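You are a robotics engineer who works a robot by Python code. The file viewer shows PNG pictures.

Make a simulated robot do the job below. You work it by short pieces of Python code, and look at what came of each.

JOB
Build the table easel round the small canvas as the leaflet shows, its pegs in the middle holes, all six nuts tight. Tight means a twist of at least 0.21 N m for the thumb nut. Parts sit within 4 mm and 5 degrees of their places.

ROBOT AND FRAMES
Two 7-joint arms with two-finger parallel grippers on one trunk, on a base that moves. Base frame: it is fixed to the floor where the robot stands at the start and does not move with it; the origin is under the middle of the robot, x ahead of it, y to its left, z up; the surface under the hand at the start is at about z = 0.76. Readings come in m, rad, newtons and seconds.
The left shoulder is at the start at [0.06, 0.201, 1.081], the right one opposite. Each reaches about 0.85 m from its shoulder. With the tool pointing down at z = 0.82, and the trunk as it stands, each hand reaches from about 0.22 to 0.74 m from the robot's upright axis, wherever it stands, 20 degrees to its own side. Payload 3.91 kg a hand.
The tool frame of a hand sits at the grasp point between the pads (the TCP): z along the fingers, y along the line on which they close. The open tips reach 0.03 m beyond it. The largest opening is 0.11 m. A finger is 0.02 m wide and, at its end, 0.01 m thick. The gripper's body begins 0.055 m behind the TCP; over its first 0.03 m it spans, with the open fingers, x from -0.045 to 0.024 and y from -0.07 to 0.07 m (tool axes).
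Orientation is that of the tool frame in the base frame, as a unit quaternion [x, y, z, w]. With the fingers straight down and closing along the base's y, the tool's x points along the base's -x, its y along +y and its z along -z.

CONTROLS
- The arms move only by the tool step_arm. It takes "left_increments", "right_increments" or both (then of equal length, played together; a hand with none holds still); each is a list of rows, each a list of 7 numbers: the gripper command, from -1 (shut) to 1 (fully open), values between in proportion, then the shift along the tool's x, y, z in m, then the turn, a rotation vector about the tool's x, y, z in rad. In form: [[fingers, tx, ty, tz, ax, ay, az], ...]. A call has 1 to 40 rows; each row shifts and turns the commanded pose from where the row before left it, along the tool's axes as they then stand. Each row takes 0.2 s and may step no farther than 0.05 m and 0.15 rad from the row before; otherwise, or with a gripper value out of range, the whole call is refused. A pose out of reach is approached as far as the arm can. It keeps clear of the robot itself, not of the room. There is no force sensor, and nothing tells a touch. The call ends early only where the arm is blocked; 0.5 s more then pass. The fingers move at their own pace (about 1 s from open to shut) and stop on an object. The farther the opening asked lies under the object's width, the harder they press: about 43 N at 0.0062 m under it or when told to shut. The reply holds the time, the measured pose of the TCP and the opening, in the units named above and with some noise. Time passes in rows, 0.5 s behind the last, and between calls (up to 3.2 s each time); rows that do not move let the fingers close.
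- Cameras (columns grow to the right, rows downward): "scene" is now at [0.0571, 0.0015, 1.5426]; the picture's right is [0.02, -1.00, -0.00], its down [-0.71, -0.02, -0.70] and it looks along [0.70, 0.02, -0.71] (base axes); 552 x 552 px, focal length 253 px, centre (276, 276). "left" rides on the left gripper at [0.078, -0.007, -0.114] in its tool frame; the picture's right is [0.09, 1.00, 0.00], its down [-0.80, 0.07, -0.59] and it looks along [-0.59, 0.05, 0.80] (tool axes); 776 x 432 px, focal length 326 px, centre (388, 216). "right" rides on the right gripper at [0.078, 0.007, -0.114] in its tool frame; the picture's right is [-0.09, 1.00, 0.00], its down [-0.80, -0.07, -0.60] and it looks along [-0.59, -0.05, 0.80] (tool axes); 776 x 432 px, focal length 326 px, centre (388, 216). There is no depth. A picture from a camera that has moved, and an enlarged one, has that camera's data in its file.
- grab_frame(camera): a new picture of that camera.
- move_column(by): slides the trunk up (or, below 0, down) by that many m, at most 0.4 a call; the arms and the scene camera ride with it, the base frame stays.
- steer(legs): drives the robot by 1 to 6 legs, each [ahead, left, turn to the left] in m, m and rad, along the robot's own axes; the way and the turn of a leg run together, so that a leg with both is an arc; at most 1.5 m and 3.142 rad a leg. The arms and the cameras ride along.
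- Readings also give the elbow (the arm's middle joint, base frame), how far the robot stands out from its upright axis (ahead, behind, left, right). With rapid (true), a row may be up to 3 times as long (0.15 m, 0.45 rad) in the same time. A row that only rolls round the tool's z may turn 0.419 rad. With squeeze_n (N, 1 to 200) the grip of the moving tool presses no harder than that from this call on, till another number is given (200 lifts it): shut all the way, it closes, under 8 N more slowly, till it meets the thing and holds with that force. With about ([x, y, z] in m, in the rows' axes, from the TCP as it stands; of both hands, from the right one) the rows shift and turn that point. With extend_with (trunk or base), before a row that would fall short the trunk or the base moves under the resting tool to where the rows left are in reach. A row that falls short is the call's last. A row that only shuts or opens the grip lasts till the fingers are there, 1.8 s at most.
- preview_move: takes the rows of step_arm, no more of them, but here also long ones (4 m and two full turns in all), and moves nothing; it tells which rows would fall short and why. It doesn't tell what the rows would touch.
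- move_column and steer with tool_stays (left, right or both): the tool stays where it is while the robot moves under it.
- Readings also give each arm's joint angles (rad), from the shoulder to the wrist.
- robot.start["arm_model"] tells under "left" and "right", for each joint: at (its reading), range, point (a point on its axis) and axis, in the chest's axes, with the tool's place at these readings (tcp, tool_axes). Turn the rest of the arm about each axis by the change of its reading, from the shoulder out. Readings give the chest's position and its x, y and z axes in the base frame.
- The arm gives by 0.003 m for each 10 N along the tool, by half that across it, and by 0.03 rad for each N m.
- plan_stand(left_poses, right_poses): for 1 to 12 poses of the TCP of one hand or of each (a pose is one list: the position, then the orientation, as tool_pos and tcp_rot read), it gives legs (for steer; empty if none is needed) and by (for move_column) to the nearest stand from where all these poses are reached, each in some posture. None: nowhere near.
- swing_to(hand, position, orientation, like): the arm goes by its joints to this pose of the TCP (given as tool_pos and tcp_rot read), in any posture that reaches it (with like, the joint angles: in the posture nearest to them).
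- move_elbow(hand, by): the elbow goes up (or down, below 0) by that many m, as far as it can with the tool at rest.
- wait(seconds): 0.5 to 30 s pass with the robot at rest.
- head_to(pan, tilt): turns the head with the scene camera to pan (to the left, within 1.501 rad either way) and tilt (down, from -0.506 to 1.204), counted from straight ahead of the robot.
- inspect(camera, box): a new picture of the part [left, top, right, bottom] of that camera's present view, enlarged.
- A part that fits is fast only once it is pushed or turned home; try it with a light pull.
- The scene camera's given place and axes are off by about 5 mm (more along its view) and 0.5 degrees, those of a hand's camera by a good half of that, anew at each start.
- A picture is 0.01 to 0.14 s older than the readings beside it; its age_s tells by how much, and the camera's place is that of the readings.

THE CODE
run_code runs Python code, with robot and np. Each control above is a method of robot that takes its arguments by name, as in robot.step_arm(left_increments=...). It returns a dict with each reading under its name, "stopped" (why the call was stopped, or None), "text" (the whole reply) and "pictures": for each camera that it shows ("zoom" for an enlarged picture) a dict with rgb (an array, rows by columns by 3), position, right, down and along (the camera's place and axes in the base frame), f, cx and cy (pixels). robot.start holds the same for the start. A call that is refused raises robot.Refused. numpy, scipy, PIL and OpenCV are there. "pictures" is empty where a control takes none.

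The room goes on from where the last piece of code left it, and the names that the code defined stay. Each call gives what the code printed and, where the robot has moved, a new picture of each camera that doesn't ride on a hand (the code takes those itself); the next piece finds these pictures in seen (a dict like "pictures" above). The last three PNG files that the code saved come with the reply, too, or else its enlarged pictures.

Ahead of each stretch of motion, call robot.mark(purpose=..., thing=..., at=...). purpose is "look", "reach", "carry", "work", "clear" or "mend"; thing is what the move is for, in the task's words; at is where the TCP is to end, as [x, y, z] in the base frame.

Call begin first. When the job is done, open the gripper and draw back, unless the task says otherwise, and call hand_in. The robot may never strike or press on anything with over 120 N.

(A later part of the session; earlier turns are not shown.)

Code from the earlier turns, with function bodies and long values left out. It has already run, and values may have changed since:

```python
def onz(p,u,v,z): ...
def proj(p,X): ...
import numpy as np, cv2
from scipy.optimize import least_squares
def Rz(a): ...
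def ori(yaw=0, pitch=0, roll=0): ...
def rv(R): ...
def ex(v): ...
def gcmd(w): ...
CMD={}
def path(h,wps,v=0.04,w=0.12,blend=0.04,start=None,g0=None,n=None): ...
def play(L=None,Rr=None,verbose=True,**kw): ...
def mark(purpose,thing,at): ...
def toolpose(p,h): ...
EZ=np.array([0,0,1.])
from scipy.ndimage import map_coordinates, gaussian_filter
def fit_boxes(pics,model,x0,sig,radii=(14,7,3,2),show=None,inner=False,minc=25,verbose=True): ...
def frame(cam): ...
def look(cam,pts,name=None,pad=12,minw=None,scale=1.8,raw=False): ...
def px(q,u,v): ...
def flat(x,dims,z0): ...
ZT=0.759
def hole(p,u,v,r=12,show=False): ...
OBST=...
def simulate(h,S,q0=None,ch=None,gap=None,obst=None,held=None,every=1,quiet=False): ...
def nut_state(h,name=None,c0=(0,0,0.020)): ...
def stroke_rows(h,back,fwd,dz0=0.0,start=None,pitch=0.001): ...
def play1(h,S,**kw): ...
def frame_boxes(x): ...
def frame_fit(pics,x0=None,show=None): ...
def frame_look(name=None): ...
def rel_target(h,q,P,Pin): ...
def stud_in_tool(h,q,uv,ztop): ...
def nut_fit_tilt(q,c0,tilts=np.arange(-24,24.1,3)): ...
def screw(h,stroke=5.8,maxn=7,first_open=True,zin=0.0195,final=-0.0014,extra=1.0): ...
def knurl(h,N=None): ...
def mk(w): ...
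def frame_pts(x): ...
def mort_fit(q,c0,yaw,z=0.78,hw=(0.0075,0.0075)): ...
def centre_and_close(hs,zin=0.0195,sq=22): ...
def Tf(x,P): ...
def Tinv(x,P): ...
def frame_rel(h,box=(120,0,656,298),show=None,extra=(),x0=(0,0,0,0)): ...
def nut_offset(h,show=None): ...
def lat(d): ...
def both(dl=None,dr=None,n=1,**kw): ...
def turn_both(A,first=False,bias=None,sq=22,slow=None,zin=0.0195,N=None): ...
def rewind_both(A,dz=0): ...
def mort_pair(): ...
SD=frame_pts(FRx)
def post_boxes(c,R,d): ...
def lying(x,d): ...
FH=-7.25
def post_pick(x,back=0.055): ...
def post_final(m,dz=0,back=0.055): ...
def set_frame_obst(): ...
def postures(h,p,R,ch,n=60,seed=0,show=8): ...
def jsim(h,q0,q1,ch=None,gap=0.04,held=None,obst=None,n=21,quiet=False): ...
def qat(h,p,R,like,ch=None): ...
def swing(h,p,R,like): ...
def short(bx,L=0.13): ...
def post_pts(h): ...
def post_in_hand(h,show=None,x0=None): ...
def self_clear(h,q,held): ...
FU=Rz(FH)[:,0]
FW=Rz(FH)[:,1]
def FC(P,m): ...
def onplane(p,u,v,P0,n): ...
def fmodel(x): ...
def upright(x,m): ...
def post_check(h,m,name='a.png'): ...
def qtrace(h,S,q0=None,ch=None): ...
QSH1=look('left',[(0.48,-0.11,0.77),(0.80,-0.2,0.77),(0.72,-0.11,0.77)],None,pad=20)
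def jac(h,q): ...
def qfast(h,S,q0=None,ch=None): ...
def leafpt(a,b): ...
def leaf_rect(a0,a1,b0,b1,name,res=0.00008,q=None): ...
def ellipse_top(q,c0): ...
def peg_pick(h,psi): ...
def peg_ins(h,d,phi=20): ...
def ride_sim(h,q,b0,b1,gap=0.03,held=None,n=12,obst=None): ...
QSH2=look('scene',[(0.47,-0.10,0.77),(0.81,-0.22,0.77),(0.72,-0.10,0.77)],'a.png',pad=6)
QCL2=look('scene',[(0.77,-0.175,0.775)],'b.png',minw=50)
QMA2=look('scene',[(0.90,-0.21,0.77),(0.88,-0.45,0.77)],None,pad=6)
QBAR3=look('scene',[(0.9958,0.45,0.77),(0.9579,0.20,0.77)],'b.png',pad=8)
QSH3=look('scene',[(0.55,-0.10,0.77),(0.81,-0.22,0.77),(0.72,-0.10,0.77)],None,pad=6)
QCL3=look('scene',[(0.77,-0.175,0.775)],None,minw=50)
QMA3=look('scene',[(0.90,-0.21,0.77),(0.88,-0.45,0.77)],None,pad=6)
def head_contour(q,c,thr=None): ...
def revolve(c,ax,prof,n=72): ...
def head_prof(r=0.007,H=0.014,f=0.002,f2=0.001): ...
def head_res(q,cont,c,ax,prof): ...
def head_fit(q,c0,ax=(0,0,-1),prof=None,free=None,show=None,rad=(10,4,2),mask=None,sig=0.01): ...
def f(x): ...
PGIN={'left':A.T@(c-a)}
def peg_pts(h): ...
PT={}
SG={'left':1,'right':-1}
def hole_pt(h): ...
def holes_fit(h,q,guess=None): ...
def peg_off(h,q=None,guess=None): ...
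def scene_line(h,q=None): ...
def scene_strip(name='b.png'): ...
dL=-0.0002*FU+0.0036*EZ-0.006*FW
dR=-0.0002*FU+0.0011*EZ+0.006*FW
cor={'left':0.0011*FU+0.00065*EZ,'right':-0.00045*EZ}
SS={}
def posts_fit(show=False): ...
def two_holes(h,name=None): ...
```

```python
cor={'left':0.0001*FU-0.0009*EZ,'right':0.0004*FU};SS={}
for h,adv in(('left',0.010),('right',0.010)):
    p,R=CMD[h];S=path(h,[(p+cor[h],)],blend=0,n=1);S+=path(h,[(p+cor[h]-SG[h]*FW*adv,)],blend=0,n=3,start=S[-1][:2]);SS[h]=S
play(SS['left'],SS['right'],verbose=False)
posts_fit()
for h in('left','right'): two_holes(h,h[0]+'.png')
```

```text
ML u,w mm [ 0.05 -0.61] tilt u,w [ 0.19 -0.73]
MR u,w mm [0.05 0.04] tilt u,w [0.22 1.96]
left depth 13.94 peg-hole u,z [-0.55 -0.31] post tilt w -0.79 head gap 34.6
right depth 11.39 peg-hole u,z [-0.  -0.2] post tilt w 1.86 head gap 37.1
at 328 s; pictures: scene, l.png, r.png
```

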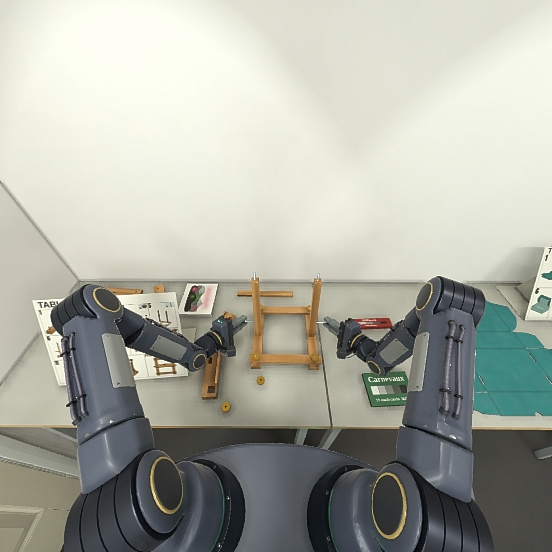

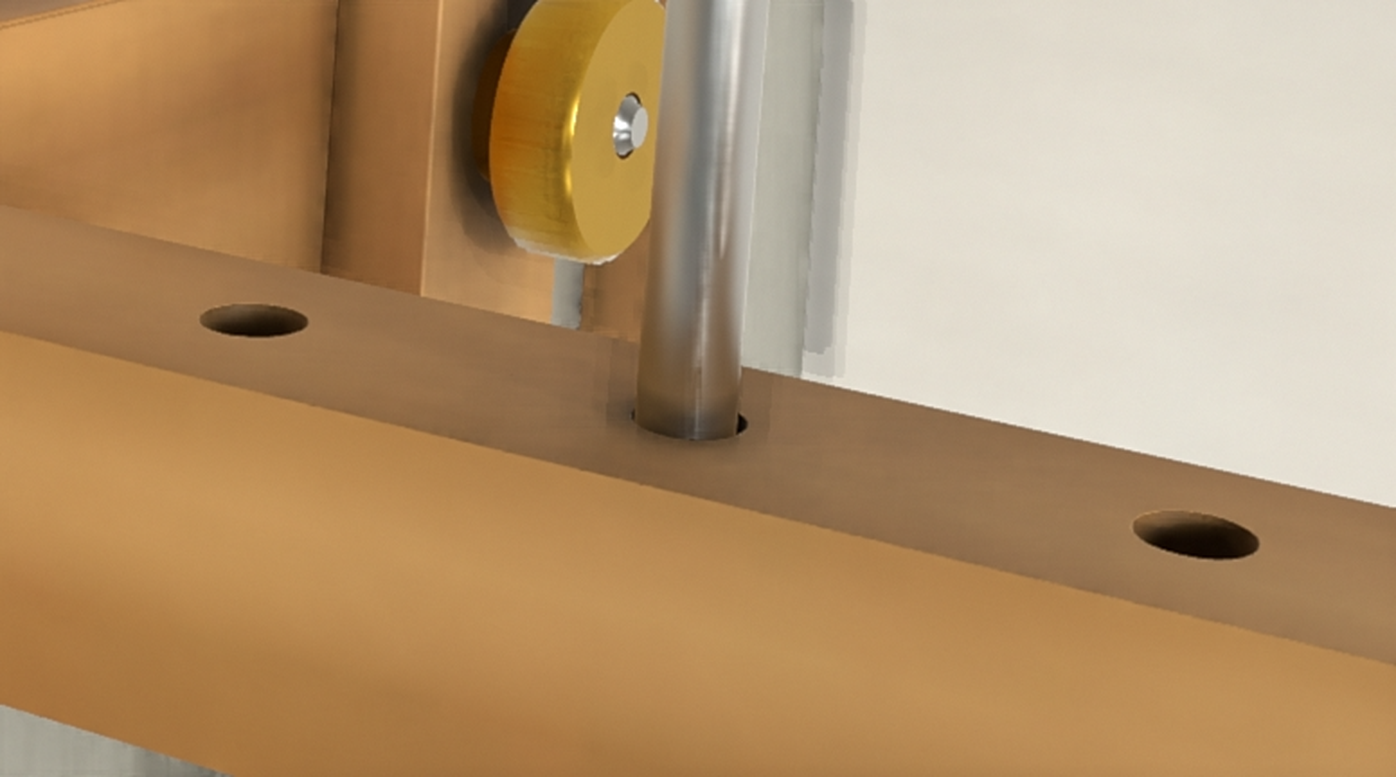

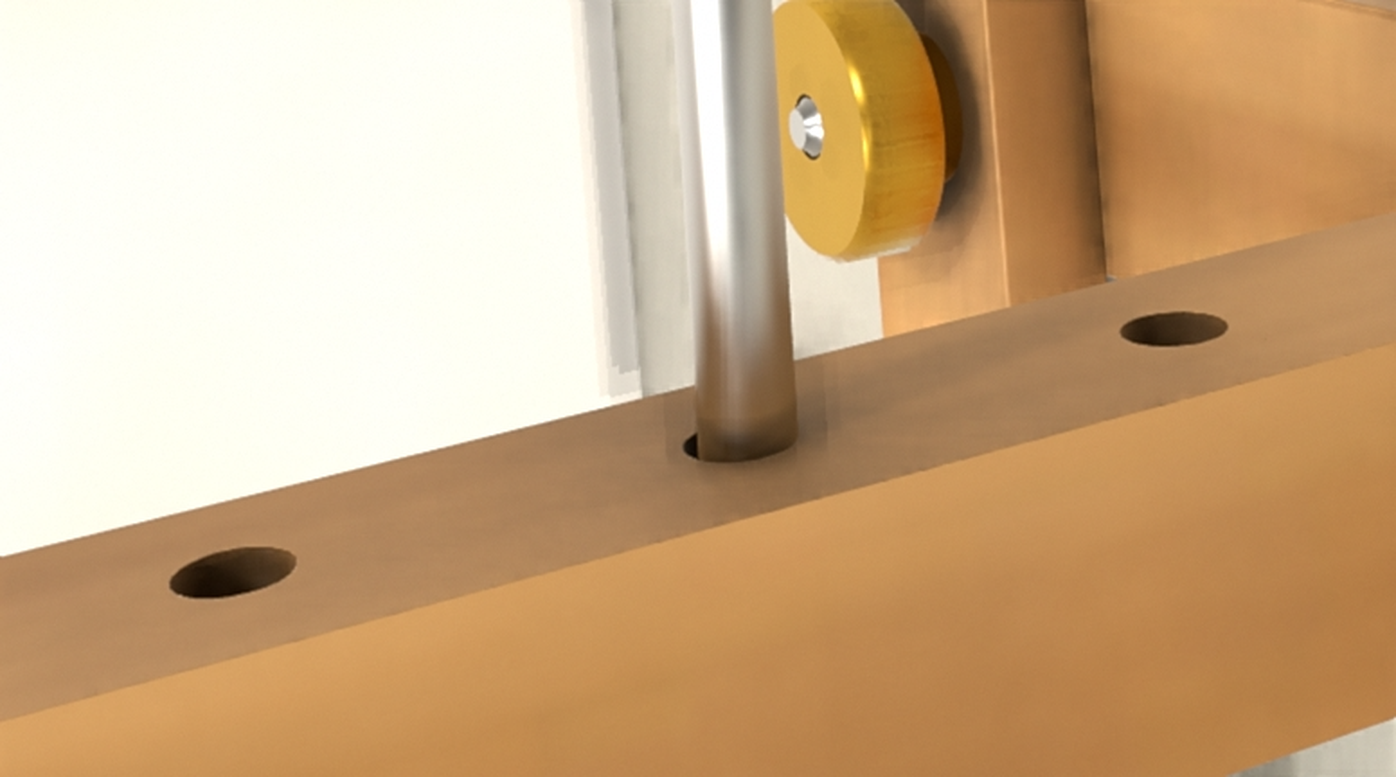

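```python
cor={'left':0.0003*FU+0.0004*EZ,'right':0.0004*EZ};SS={}
for h,adv in(('left',0.010),('right',0.010)):
    p,R=CMD[h];S=path(h,[(p+cor[h],)],blend=0,n=1);S+=path(h,[(p+cor[h]-SG[h]*FW*adv,)],blend=0,n=3,start=S[-1][:2]);SS[h]=S
play(SS['left'],SS['right'],verbose=True)
posts_fit()
for h in('left','right'): two_holes(h,h[0]+'.png')
q=look('scene',[hole_pt('left')+FW*0.05,hole_pt('right')-FW*0.05],'b.png',pad=4)
```

```text
left pos [ 0.681  -0.2462  0.8652] err mm [-1.948  -0.5293 -1.0327] rot err deg [ 0.23  0.07 -0.03] gap 0.0123 q [ 0.47  1.21  0.15  1.81 -0.94 -0.91  1.48] elb [0.502 0.023 1.204] t 329.4
right pos [ 0.6436 -0.5452  0.8653] err mm [-0.3935 -1.0299  1.7673] rot err deg [-0.08  0.09  0.11] gap 0.0123 q [ 0.25  1.19 -0.22  1.76 -0.99 -1.13  1.77] elb [ 0.43  -0.667  1.231] t 329.4
ML u,w mm [ 0.06 -0.68] tilt u,w [ 0.29 -0.08]
MR u,w mm [ 0.03 -0.07] tilt u,w [ 0.18 -0.59]
left depth 25.16 peg-hole u,z [ 0.26 -0.35] post tilt w 0.01 head gap 23.3
right depth 24.76 peg-hole u,z [0.11 0.72] post tilt w -0.69 head gap 23.7
at 330 s; pictures: scene, l.png, r.png, b.png
```

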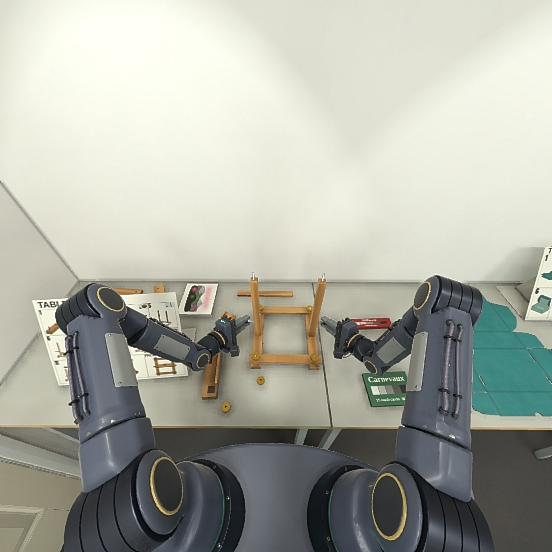

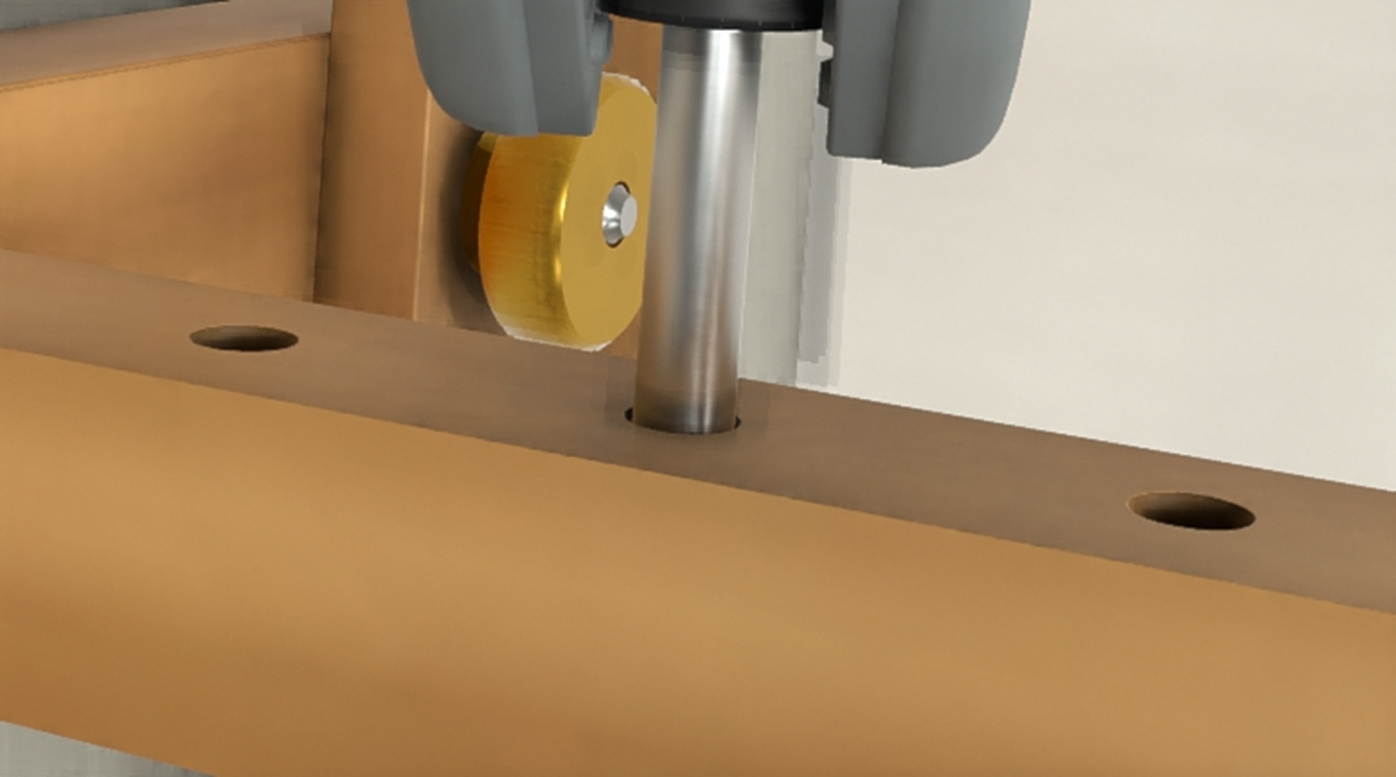

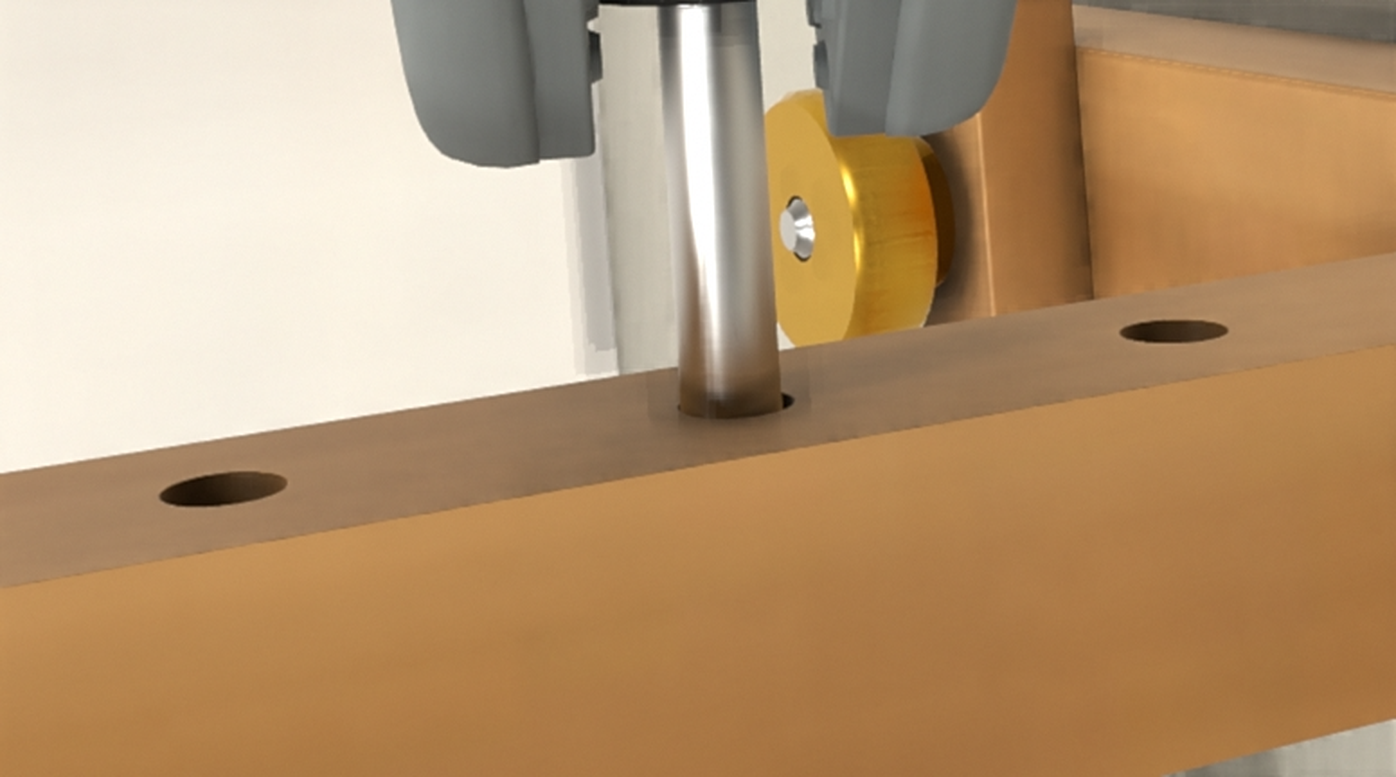

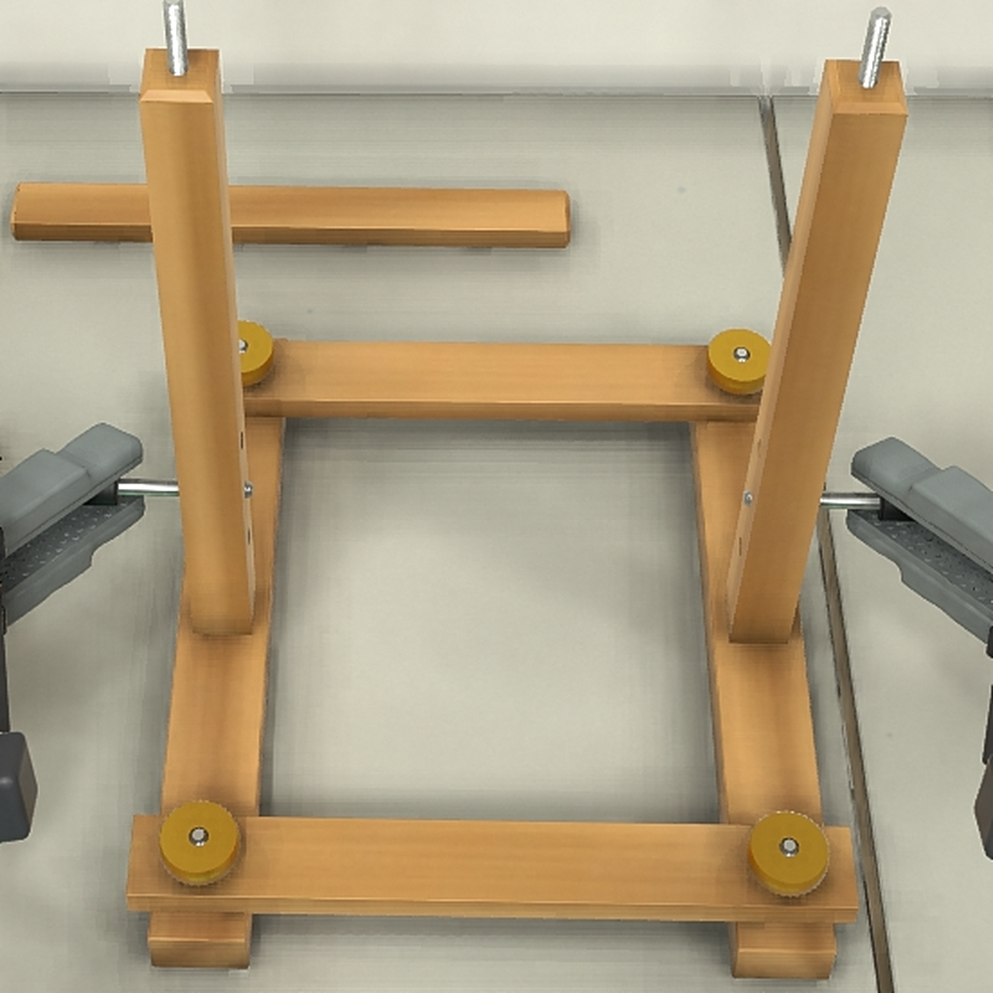

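```python
cor={'left':-0.0001*FU,'right':-0.0004*EZ};SS={}
for h,adv in(('left',0.0083),('right',0.0092)):
    p,R=CMD[h];SS[h]=path(h,[(p+cor[h]-SG[h]*FW*adv,)],blend=0,n=3)
play(SS['left'],SS['right'],verbose=False)
posts_fit()
for h in('left','right'): two_holes(h,h[0]+'.png')
q=look('scene',[hole_pt('left')+FW*0.05,hole_pt('right')-FW*0.05],'b.png',pad=4)
```

```text
ML u,w mm [ 0.05 -0.83] tilt u,w [ 0.17 -0.01]
MR u,w mm [ 0.01 -0.18] tilt u,w [ 0.24 -0.06]
left depth 14.87 peg-hole u,z [-191.04   39.89] post tilt w -52.39 head gap 33.6
right depth 16.24 peg-hole u,z [-187.93   37.57] post tilt w 46.87 head gap 32.3
at 331 s; pictures: scene, l.png, r.png, b.png
```

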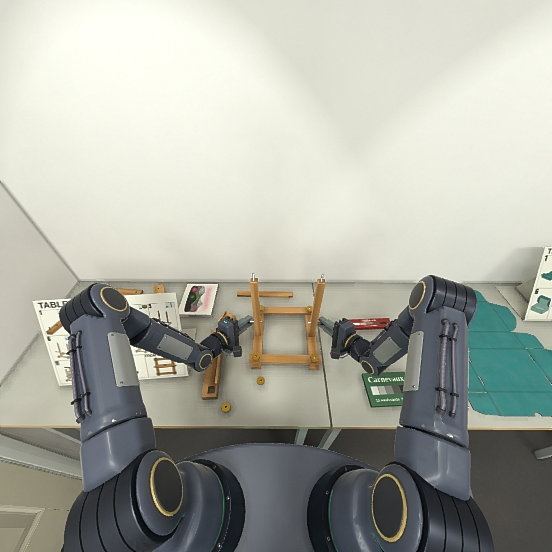

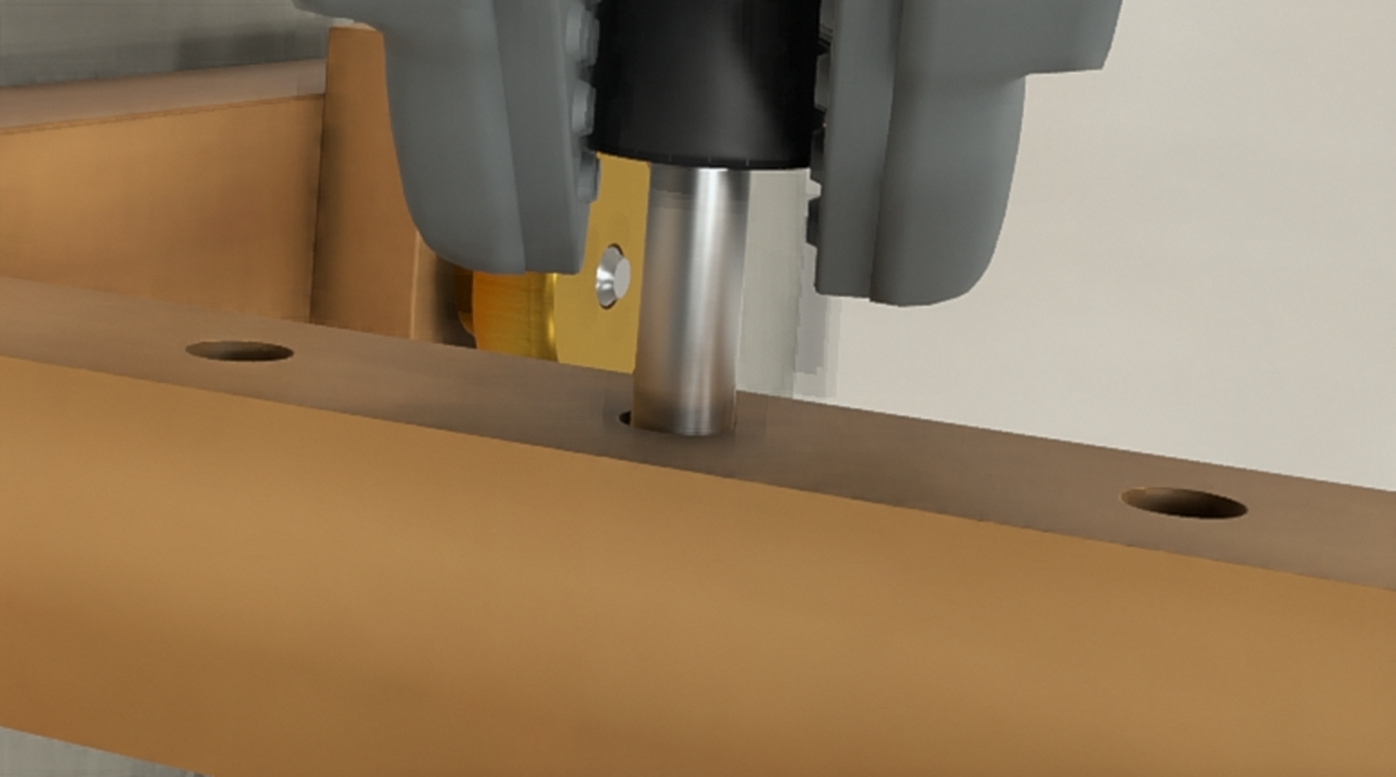

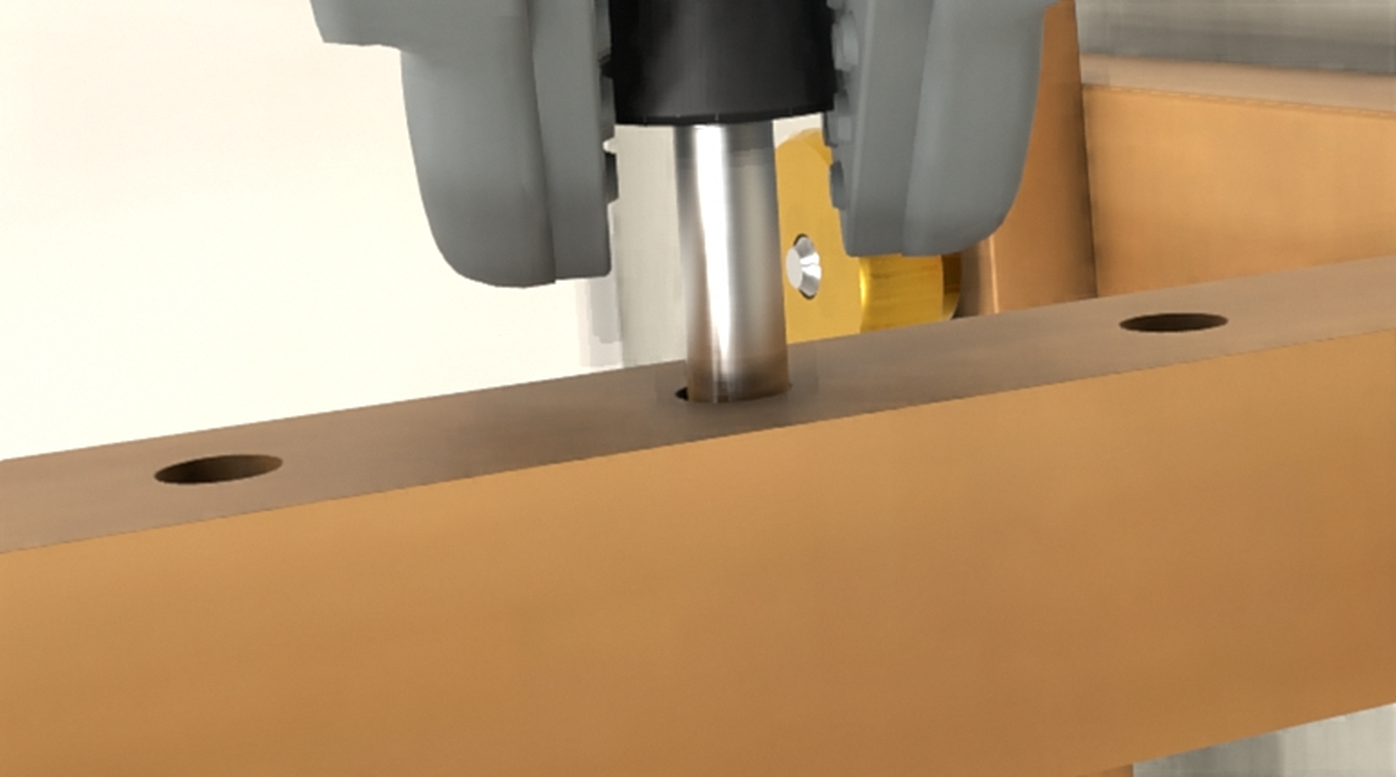

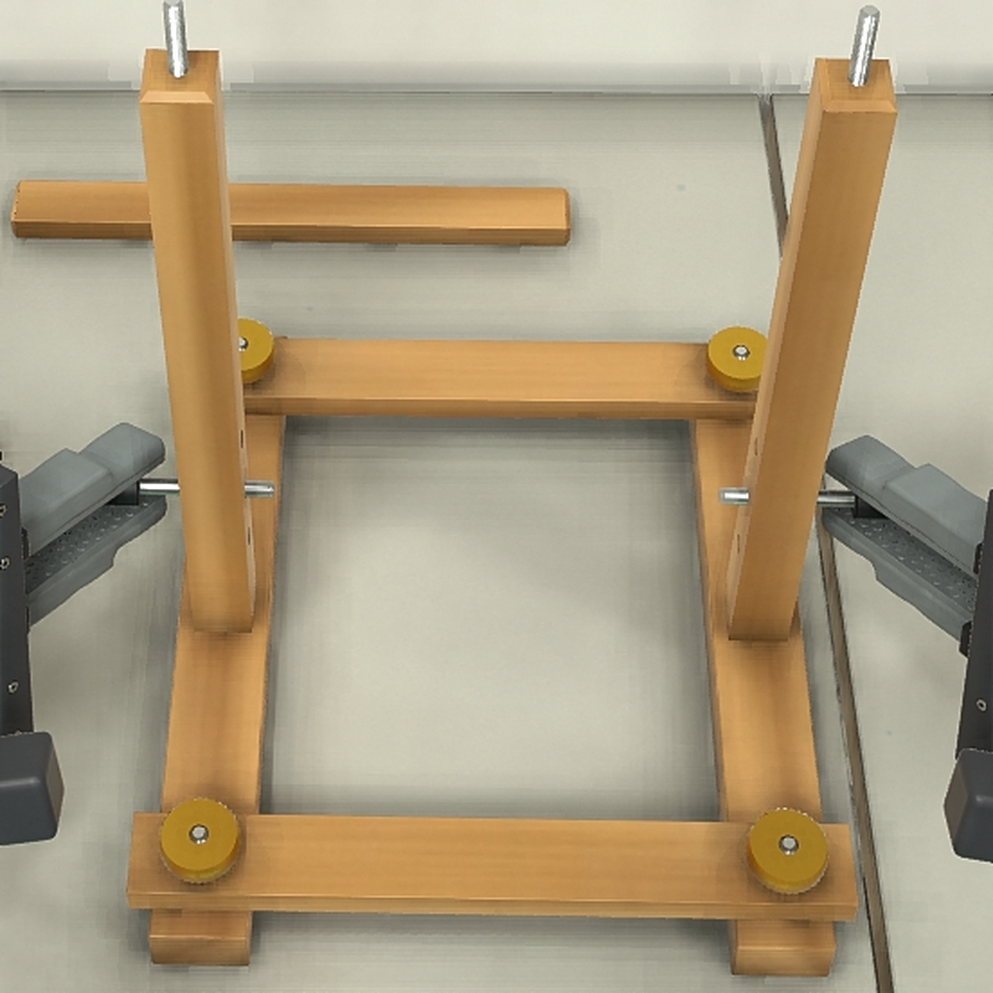

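```python
def shelf_boxes(x,d,z0=ZT):
    """x: centre x,y, heading of the long axis; local y points to the lip side's opposite (rear); d=(L,W,H,lipL,lipW,lipH)"""
    R=Rz(x[2]);c=np.array([x[0],x[1],z0])
    return [(c+[0,0,d[2]/2],R,(d[0],d[1],d[2])),(c+R@[0,-d[1]/2+d[4]/2,d[2]+d[5]/2],R,(d[3],d[4],d[5]))]
y=fit_boxes([QSH2,QSH3,QSH1],lambda y:shelf_boxes(y[:3],y[3:]),[0.596,-0.135,-3.5,0.244,0.046,0.018,0.17,0.006,0.008],[0.003,0.003,1,0.003,0.003,0.003,0.005,0.002,0.002],inner=True,show='a.png');print(y.round(4))
SHx=y[:3];SHD=y[3:]
R=Rz(SHx[2]);c=np.r_[SHx[:2],0]
for nm,uvs in(('far hole',[(469,283),(528,274),(534,324),(475,333)]),('near hole',[(544,786),(611,775),(621,846),(554,856)]),('mortise',[(470,518),(508,512),(516,575),(478,582)])):
    print(nm,[(R.T@(onz(*px(QSH2,*uv),ZT+SHD[2])-c))[:2].round(4).tolist() for uv in uvs])
print('lip',[(R.T@(onz(*px(QSH2,*uv),ZT+SHD[2]+SHD[5])-c))[:2].round(4).tolist() for uv in[(534,316),(552,313),(627,745),(605,749)]])
QMA4=look('scene',[(0.90,-0.21,0.77),(0.88,-0.45,0.77)],None,pad=6)
y=fit_boxes([QMA2,QMA3,QMA4],lambda y:[flat(y[:3],y[3:],ZT)],[0.895,-0.33,83,0.22,0.022,0.012],[0.005,0.005,2,0.005,0.003,0.003],radii=(20,14,7,3,2),inner=True,show='b.png');print(y.round(4));MAx=y[:3];MAD=y[3:]
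y=fit_boxes([QCL2,QCL3],lambda y:shelf_boxes(y[:3],y[3:]),[0.768,-0.177,150,0.052,0.048,0.018,0.052,0.006,0.008],[0.003,0.003,3,0.003,0.003,0.003,0.003,0.002,0.002],radii=(20,14,7,3,2),inner=True,show='c.png');print(y.round(4));CLx=y[:3];CLD=y[3:]
R=Rz(CLx[2]);c=np.r_[CLx[:2],0];print('clamp hole',[(R.T@(onz(*px(QCL2,*uv),ZT+CLD[2])-c))[:2].round(4).tolist() for uv in[(551,457),(613,469),(576,565),(513,551)]])
```

```text
fit n [271, 69, 262] med px [0.44, 0.31, 0.16]
[ 0.5941 -0.1359 -3.0829  0.2434  0.0476  0.0237  0.1751  0.0074  0.0088]
far hole [[0.111, 0.0058], [0.111, -0.0172], [0.0884, -0.0163], [0.0885, 0.0063]]
near hole [[-0.0879, 0.0056], [-0.0882, -0.0168], [-0.1119, -0.0162], [-0.1112, 0.0057]]
mortise [[0.0127, 0.0177], [0.0126, 0.004], [-0.0119, 0.0045], [-0.0121, 0.0179]]
lip [[0.0862, -0.0163], [0.0863, -0.0232], [-0.083, -0.0232], [-0.083, -0.0158]]
fit n [118, 143, 124] med px [0.79, 0.23, 0.7]
[ 0.8959 -0.3339 82.9603  0.2356  0.0277  0.0054]
fit n [139, 233] med px [0.33, 0.17]
[  0.7692  -0.175  150.5204   0.0538   0.0484   0.019    0.0673   0.0059  -0.0009]
clamp hole [[-0.0123, 0.0059], [-0.0129, 0.0192], [0.0122, 0.0191], [0.0125, 0.0058]]
at 331 s; pictures: c.png
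```

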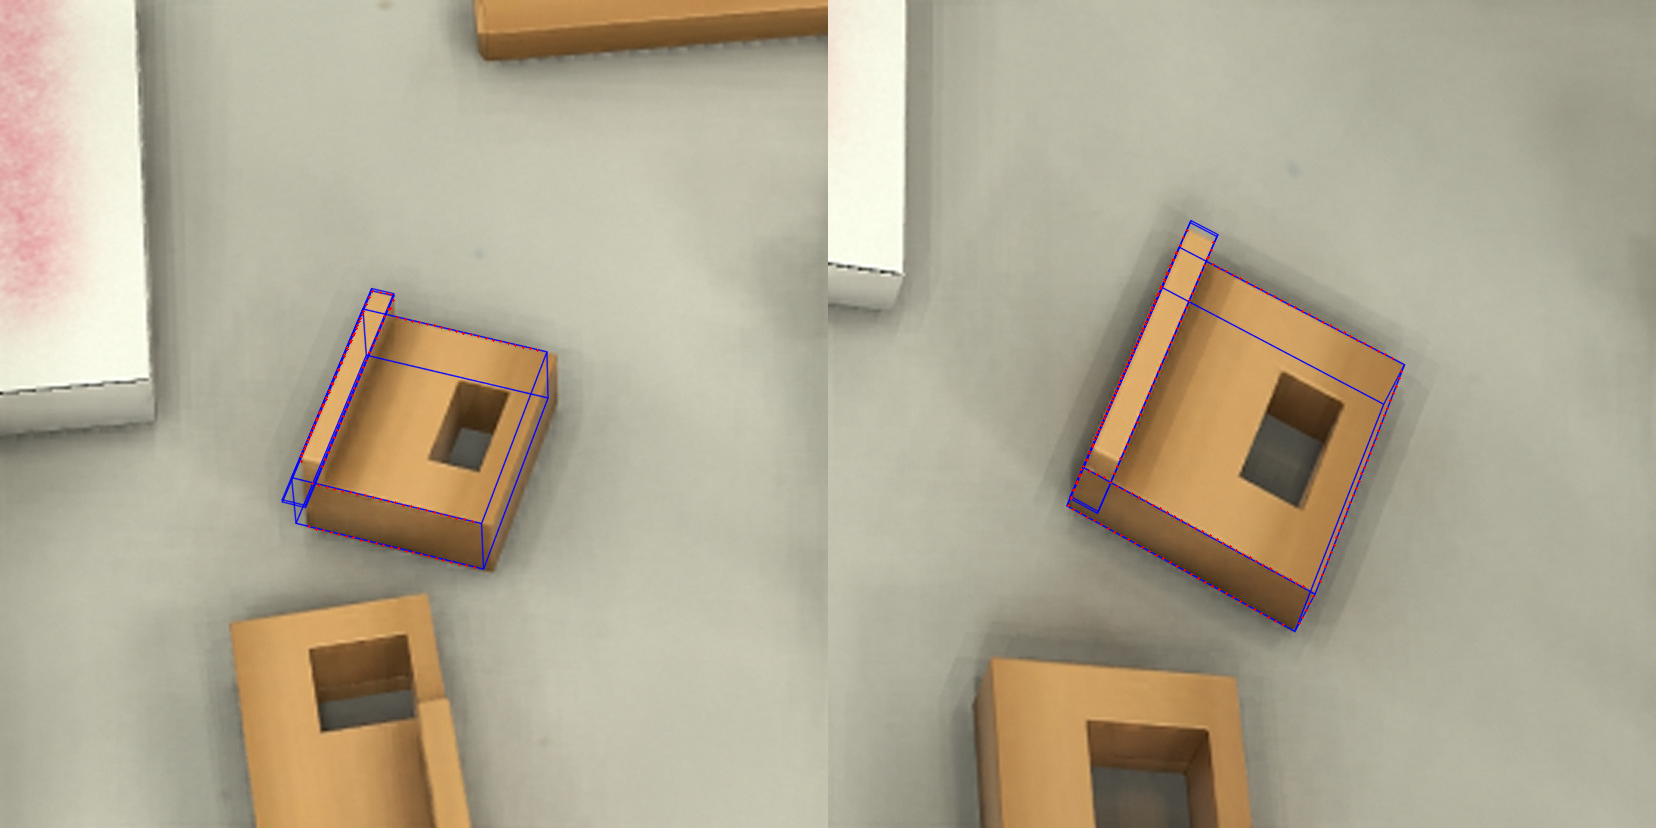

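```python
QSH4=look('scene',[(0.47,-0.10,0.77),(0.72,-0.16,0.77)],None,pad=6)
for q in(QSH2,QSH1):
    y=fit_boxes([q],lambda y:shelf_boxes(y[:3],y[3:]),[0.596,-0.135,-3.3,0.244,0.046,0.02,0.172,0.006,0.008],[0.003,0.003,1,0.003,0.003,0.003,0.005,0.002,0.002],inner=True,show='a.png',radii=(7,4,3,2));print(y.round(4))
    if q is QSH2: SHx=y[:3];SHD=y[3:]
for q in(QMA2,QMA3,QMA4):
    y=fit_boxes([q],lambda y:[flat(y[:3],y[3:],ZT)],[0.895,-0.333,83,0.233,0.024,0.012],[0.005,0.005,2,0.005,0.002,0.001],radii=(14,7,4,3,2),inner=True,show='b.png');print(y.round(4))
MAx=y[:3];MAD=y[3:]
for q in(QCL3,QCL2):
    y=fit_boxes([q],lambda y:shelf_boxes(y[:3],[*y[3:6],y[3],*y[6:]]),[0.769,-0.177,150.5,0.053,0.048,0.019,0.006,0.008],[0.003,0.003,3,0.002,0.002,0.001,0.001,0.001],radii=(14,7,4,3,2),inner=True,show='c.png');print(y.round(4))
CLx=y[:3];CLD=np.array([*y[3:6],y[3],*y[6:]])
R=Rz(CLx[2]);c=np.r_[CLx[:2],0];print('clamp hole',[(R.T@(onz(*px(QCL2,*uv),ZT+CLD[2])-c))[:2].round(4).tolist() for uv in[(551,457),(613,469),(576,565),(513,551)]])
R=Rz(SHx[2]);c=np.r_[SHx[:2],0]
for nm,uvs in(('far hole',[(469,283),(528,274),(534,324),(475,333)]),('near hole',[(544,786),(611,775),(621,846),(554,856)]),('mortise',[(470,518),(508,512),(516,575),(478,582)])):
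    print(nm,[(R.T@(onz(*px(QSH2,*uv),ZT+SHD[2])-c))[:2].round(4).tolist() for uv in uvs])
y=fit_boxes([QBAR3],lambda y:[flat(y[:3],y[3:],ZT)],[0.972,0.325,79,0.244,0.046,0.012],[0.005,0.005,2,0.005,0.002,0.001],radii=(14,7,4,3,2),inner=True);print('bar',y.round(4));TBx=y[:3];TBD=y[3:]
R=Rz(TBx[2]);c=np.r_[TBx[:2],0];print('bar holes',[(R.T@(onz(*px(QBAR3,*uv),ZT+TBD[2])-c))[:2].round(4).tolist() for uv in[(232,443),(741,542),(443,508),(505,519),(490,550),(426,539)]])
```

```text
fit n [265] med px [0.06]
[ 0.5944 -0.1362 -3.0967  0.2436  0.0474  0.0229  0.1711  0.0074  0.0024]
fit n [268] med px [0.08]
[ 0.5936 -0.1353 -3.0611  0.2458  0.0467  0.0234  0.1719  0.0071  0.0116]
fit n [142] med px [0.05]
[ 0.8919 -0.3381 82.8422  0.2433  0.0238  0.011 ]
fit n [221] med px [0.05]
[ 0.8939 -0.3362 83.0046  0.2417  0.0239  0.0111]
fit n [154] med px [0.1]
[ 0.8931 -0.3332 82.8726  0.2328  0.0238  0.011 ]
fit n [234] med px [0.05]
[  0.7692  -0.175  150.528    0.0536   0.0484   0.0193   0.0059   0.0088]
fit n [126] med px [0.04]
[  0.7647  -0.1758 150.3249   0.0471   0.0481   0.0282   0.008    0.0001]
clamp hole [[-0.0093, 0.0054], [-0.01, 0.0185], [0.0149, 0.0186], [0.0152, 0.0054]]
far hole [[0.1112, 0.0061], [0.1113, -0.0169], [0.0886, -0.016], [0.0887, 0.0066]]
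near hole [[-0.0878, 0.0059], [-0.0881, -0.0166], [-0.1118, -0.016], [-0.1111, 0.006]]
mortise [[0.0129, 0.018], [0.0128, 0.0043], [-0.0118, 0.0047], [-0.012, 0.0182]]
fit n [206] med px [0.03]
bar [ 0.9705  0.3293 79.1602  0.2399  0.0438  0.0131]
bar holes [[0.0986, -0.0074], [-0.1014, -0.0071], [0.01, 0.0026], [-0.014, 0.0021], [-0.0139, 0.0158], [0.0106, 0.0164]]
at 331 s; pictures: a.png, b.png, c.png
```

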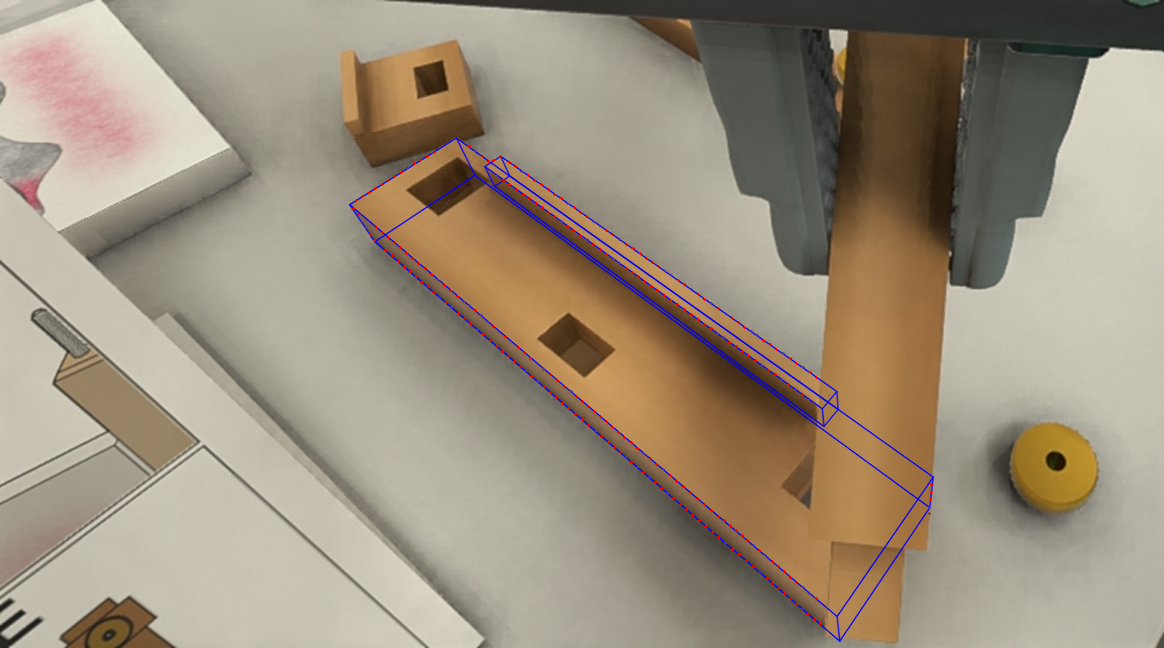

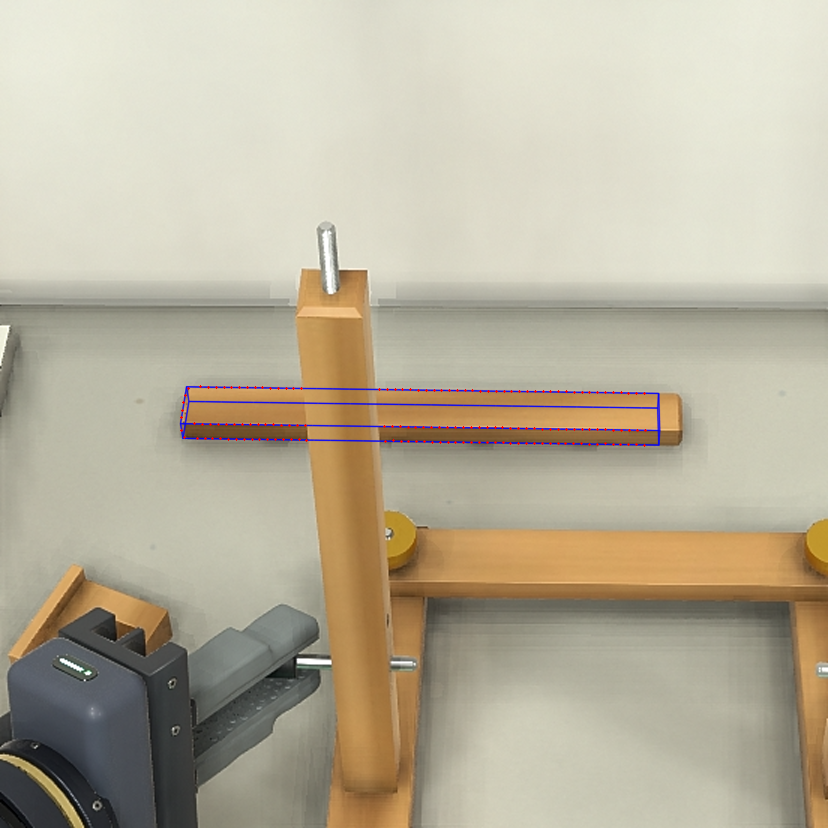

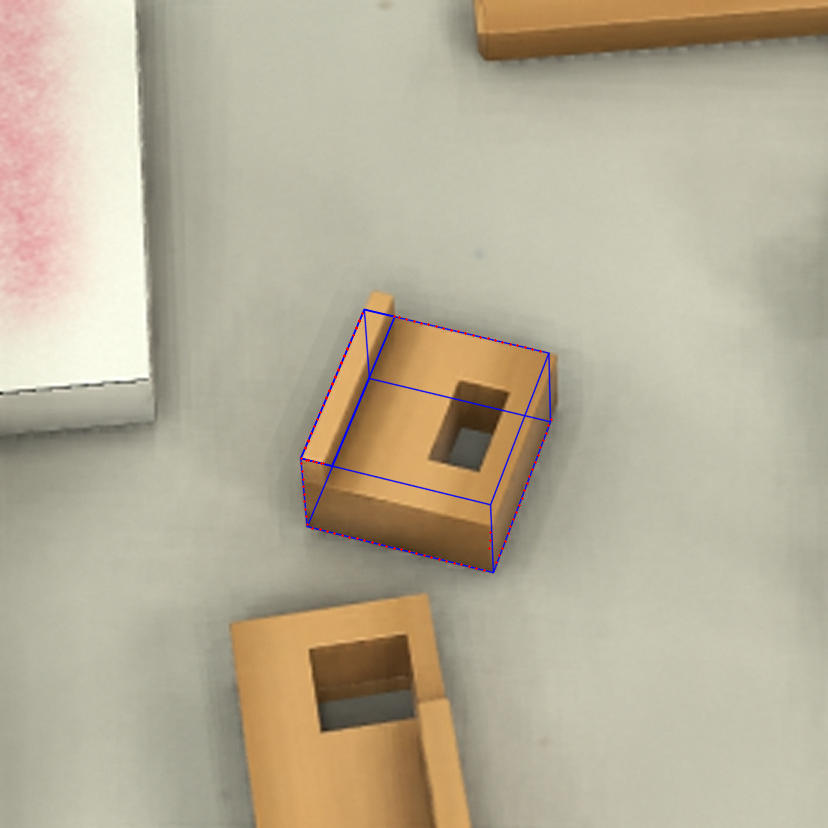

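```python
SHD=np.array([0.244,0.0472,0.023,0.171,0.007,0.0115]);SHx=np.array([0.5944,-0.1360,-3.1])
CLx=np.array([0.7692,-0.175,150.5]);CLD=np.array([0.0536,0.0484,0.019,0.0536,0.006,0.009]);MAx=np.array([0.8925,-0.3375,82.9]);MAD=np.array([0.243,0.024,0.011])
CENP=np.r_[(SD['ML'][:2]+SD['MR'][:2])/2,0]
def occl(pts_r,targets):
    o=np.array(frame('scene')['position']) if not hasattr(occl,'o') else occl.o;X,r=pts_r;out=[]
    for T in targets:
        d=T-o;L=np.linalg.norm(d);d/=L;t=np.clip((X-o)@d,0,L-0.03);out.append(round(float((np.linalg.norm(X-o-t[:,None]*d,axis=1)-r).min())*1000))
    return out
occl.o=np.array(frame('scene')['position']);print(occl.o)
OBST.pop('shelf',None)
OBST['clamp']=(np.r_[CLx[:2],ZT+0.014],Rz(CLx[2]),np.array([0.027,0.0245,0.014]))
for m in('ML','MR'): OBST['peg'+m]=(np.r_[SD[m][:2],0.858]+FW*(0.0085 if m=='ML' else -0.0085),Rz(FH),np.array([0.004,0.0315,0.004]))
def shelf_grasp(x,off,flip=False):
    R=ori(x[2]+(180 if flip else 0));return np.r_[x[:2],0]+Rz(x[2])[:,0]*off*(-1 if flip else 1),R
SHF=np.r_[CENP[:2]+FU[:2]*0.0052,FH-90];GZS=0.034
for h,flip in(('left',False),('right',False),('right',True),('left',True)):
    p,R=CMD[h];g,Rg=shelf_grasp(SHx,0.028,flip);g[2]=ZT+GZS;f,Rf=shelf_grasp(SHF,0.028,flip);top=f+[0,0,1.108+GZS];f[2]=0.8606+GZS
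    SHP=[(Rg.T@(np.r_[SHx[:2],ZT+0.012]+Rz(SHx[2])@[a,b,0]-g)).tolist()+[0.013] for a in np.linspace(-0.11,0.11,9) for b in(-0.012,0.012)]
    out=p-R[:,2]*0.05
    wp=[(out,R,gcmd(0.03)),(g+[0,0,0.09],Rg,gcmd(0.065)),(g,Rg)] if h=='left' else [(out,R,gcmd(0.03)),((0.53,-0.45,0.95),R@ex(0.5*rv(R.T@Rg))),(g+[-0.03,0,0.12],Rg,gcmd(0.065)),(g,Rg)]
    print('==',h,flip);S=path(h,wp);q=simulate(h,S,gap=0.065)
    mid=np.array([0.57,-0.25,1.10]);S=path(h,[(g+[-0.02,0,0.12],Rg),(mid,Rg@ex(0.6*rv(Rg.T@Rf))),(top+[0,0,0.02]-FU*0.04,Rf),(top,Rf),(top-[0,0,0.033],Rf)],start=(g,Rg));q=simulate(h,S,q,gap=0.047,held=SHP)
    print('   view of post tops',occl(simulate.pts[-1],[np.r_[SD[m][:2],1.1] for m in('ML','MR')]))
    S=path(h,[(f,Rf)],start=S[-1][:2]);q=simulate(h,S,q,gap=0.047)
```

```text
[ 0.1698 -0.3072  1.6051]
== left False
left n 19 ik err 0.0 q end [-0.31  1.26 -0.71  1.62 -2.41 -0.48  2.59] min margin [1.75 0.8  1.76 0.72 0.4  1.08 0.37] elb [ 0.495 -0.207  1.274] | near: {'hand-leaflet': (28, 18), 'hand-table': (4, 18), 'hand-postL': (14, 0), 'hand-pegML': (23, 0)}
left n 21 ik err 0.0 q end [-0.78  1.14 -0.75  0.82 -2.8  -1.46  1.88] min margin [1.2  0.83 1.53 0.77 0.02 0.5  0.36] elb [ 0.394 -0.293  1.348] | near: {'hand-leaflet': (29, 0), 'hand-table': (15, 0), 'held-table': (10, 0), 'held-postR': (-14, 19), 'held-postL': (-14, 20), 'held-clamp': (29, 0)}
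   view of post tops [-51, 26]
left n 8 ik err 0.0 q end [-0.69  1.42 -0.67  0.99 -2.72 -1.02  1.83] min margin [1.47 0.64 1.82 0.81 0.06 0.57 1.12] elb [ 0.429 -0.326  1.264] | near: {'arm-postR': (9, 7), 'hand-postR': (15, 7), 'hand-postL': (8, 4), 'hand-pegMR': (44, 7)}
== right False
right n 22 ik err 0.0649 q end [-1.19  1.94 -1.23  1.11 -1.57 -1.07  2.98] min margin [0.9  0.12 1.17 0.5  0.86 0.7  0.02] elb [ 0.303 -0.212  1.129] | near: {'hand-leaflet': (28, 21), 'hand-table': (4, 21), 'hand-fr0': (43, 0), 'hand-postR': (12, 0), 'hand-pegMR': (26, 0)}
right n 21 ik err 0.2097 q end [-0.81  1.71 -2.23  1.92 -1.62 -1.99  2.98] min margin [0.87 0.13 0.27 0.71 1.1  0.02 0.02] elb [ 0.405 -0.298  1.181] | near: {'hand-leaflet': (29, 0), 'hand-table': (15, 0), 'held-table': (10, 0), 'held-postR': (-14, 19), 'held-postL': (-14, 20), 'held-clamp': (29, 0)}
   view of post tops [26, 14]
right n 8 ik err 0.2084 q end [-0.47  1.22 -0.41  1.18  0.07  0.87  1.82] min margin [1.44 0.34 0.36 0.72 1.26 0.02 0.02] elb [ 0.438 -0.453  1.3  ] | near: {'arm-postR': (9, 7), 'hand-postR': (15, 7), 'hand-postL': (8, 4), 'hand-pegMR': (44, 7)}
== right True
right n 25 ik err 0.0 q end [-0.57  1.68  0.41  0.92  2.25 -0.99  1.16] min margin [1.66 0.38 2.11 0.32 0.58 0.83 1.21] elb [ 0.449 -0.367  1.17 ] | near: {'hand-leaflet': (32, 24), 'hand-table': (4, 24), 'hand-fr0': (43, 0), 'hand-postR': (12, 0), 'hand-pegMR': (26, 0)}
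right n 21 ik err 0.0 q end [-0.37  0.98  0.22  0.92  2.65 -1.45  2.18] min margin [1.66 0.41 2.1  0.87 0.2  0.51 0.8 ] elb [ 0.408 -0.514  1.353] | near: {'hand-leaflet': (36, 0), 'hand-table': (15, 0), 'hand-postL': (30, 15), 'held-table': (10, 0), 'held-postR': (-14, 19), 'held-postL': (-14, 20), 'held-clamp': (29, 0)}
   view of post tops [26, 14]
right n 8 ik err 0.0 q end [-0.27  1.26  0.15  1.08  2.57 -1.    2.25] min margin [1.89 0.8  2.34 0.91 0.22 0.59 0.75] elb [ 0.458 -0.507  1.268] | near: {'arm-postL': (9, 7), 'hand-postR': (8, 7), 'hand-postL': (15, 5), 'hand-pegML': (44, 7)}
== left True
left n 25 ik err 0.0 q end [ 0.35  1.04  0.18  1.84  1.88 -0.52  1.02] min margin [1.73 0.85 2.27 0.45 0.85 1.04 1.41] elb [0.492 0.002 1.268] | near: {'hand-leaflet': (32, 24), 'hand-table': (4, 24), 'hand-postL': (14, 0), 'hand-pegML': (23, 0)}
left n 21 ik err 0.0 q end [-0.1   1.06  0.8   0.97  2.19 -1.59 -0.78] min margin [1.88 1.   1.72 0.65 0.49 0.37 2.  ] elb [ 0.493 -0.121  1.308] | near: {'hand-leaflet': (36, 0), 'hand-table': (15, 0), 'hand-postL': (30, 15), 'held-table': (10, 0), 'held-postR': (-14, 19), 'held-postL': (-14, 20), 'held-clamp': (29, 0)}
   view of post tops [26, 26]
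left n 8 ik err 0.0 q end [ 0.02  1.34  0.67  1.12  2.02 -1.2  -0.68] min margin [2.16 0.72 1.77 0.96 0.68 0.44 2.23] elb [ 0.529 -0.123  1.213] | near: {'arm-postL': (-10, 7), 'hand-postR': (8, 7), 'hand-postL': (15, 5), 'hand-pegML': (44, 7)}
at 331 s; pictures: none, as the robot has not moved
```

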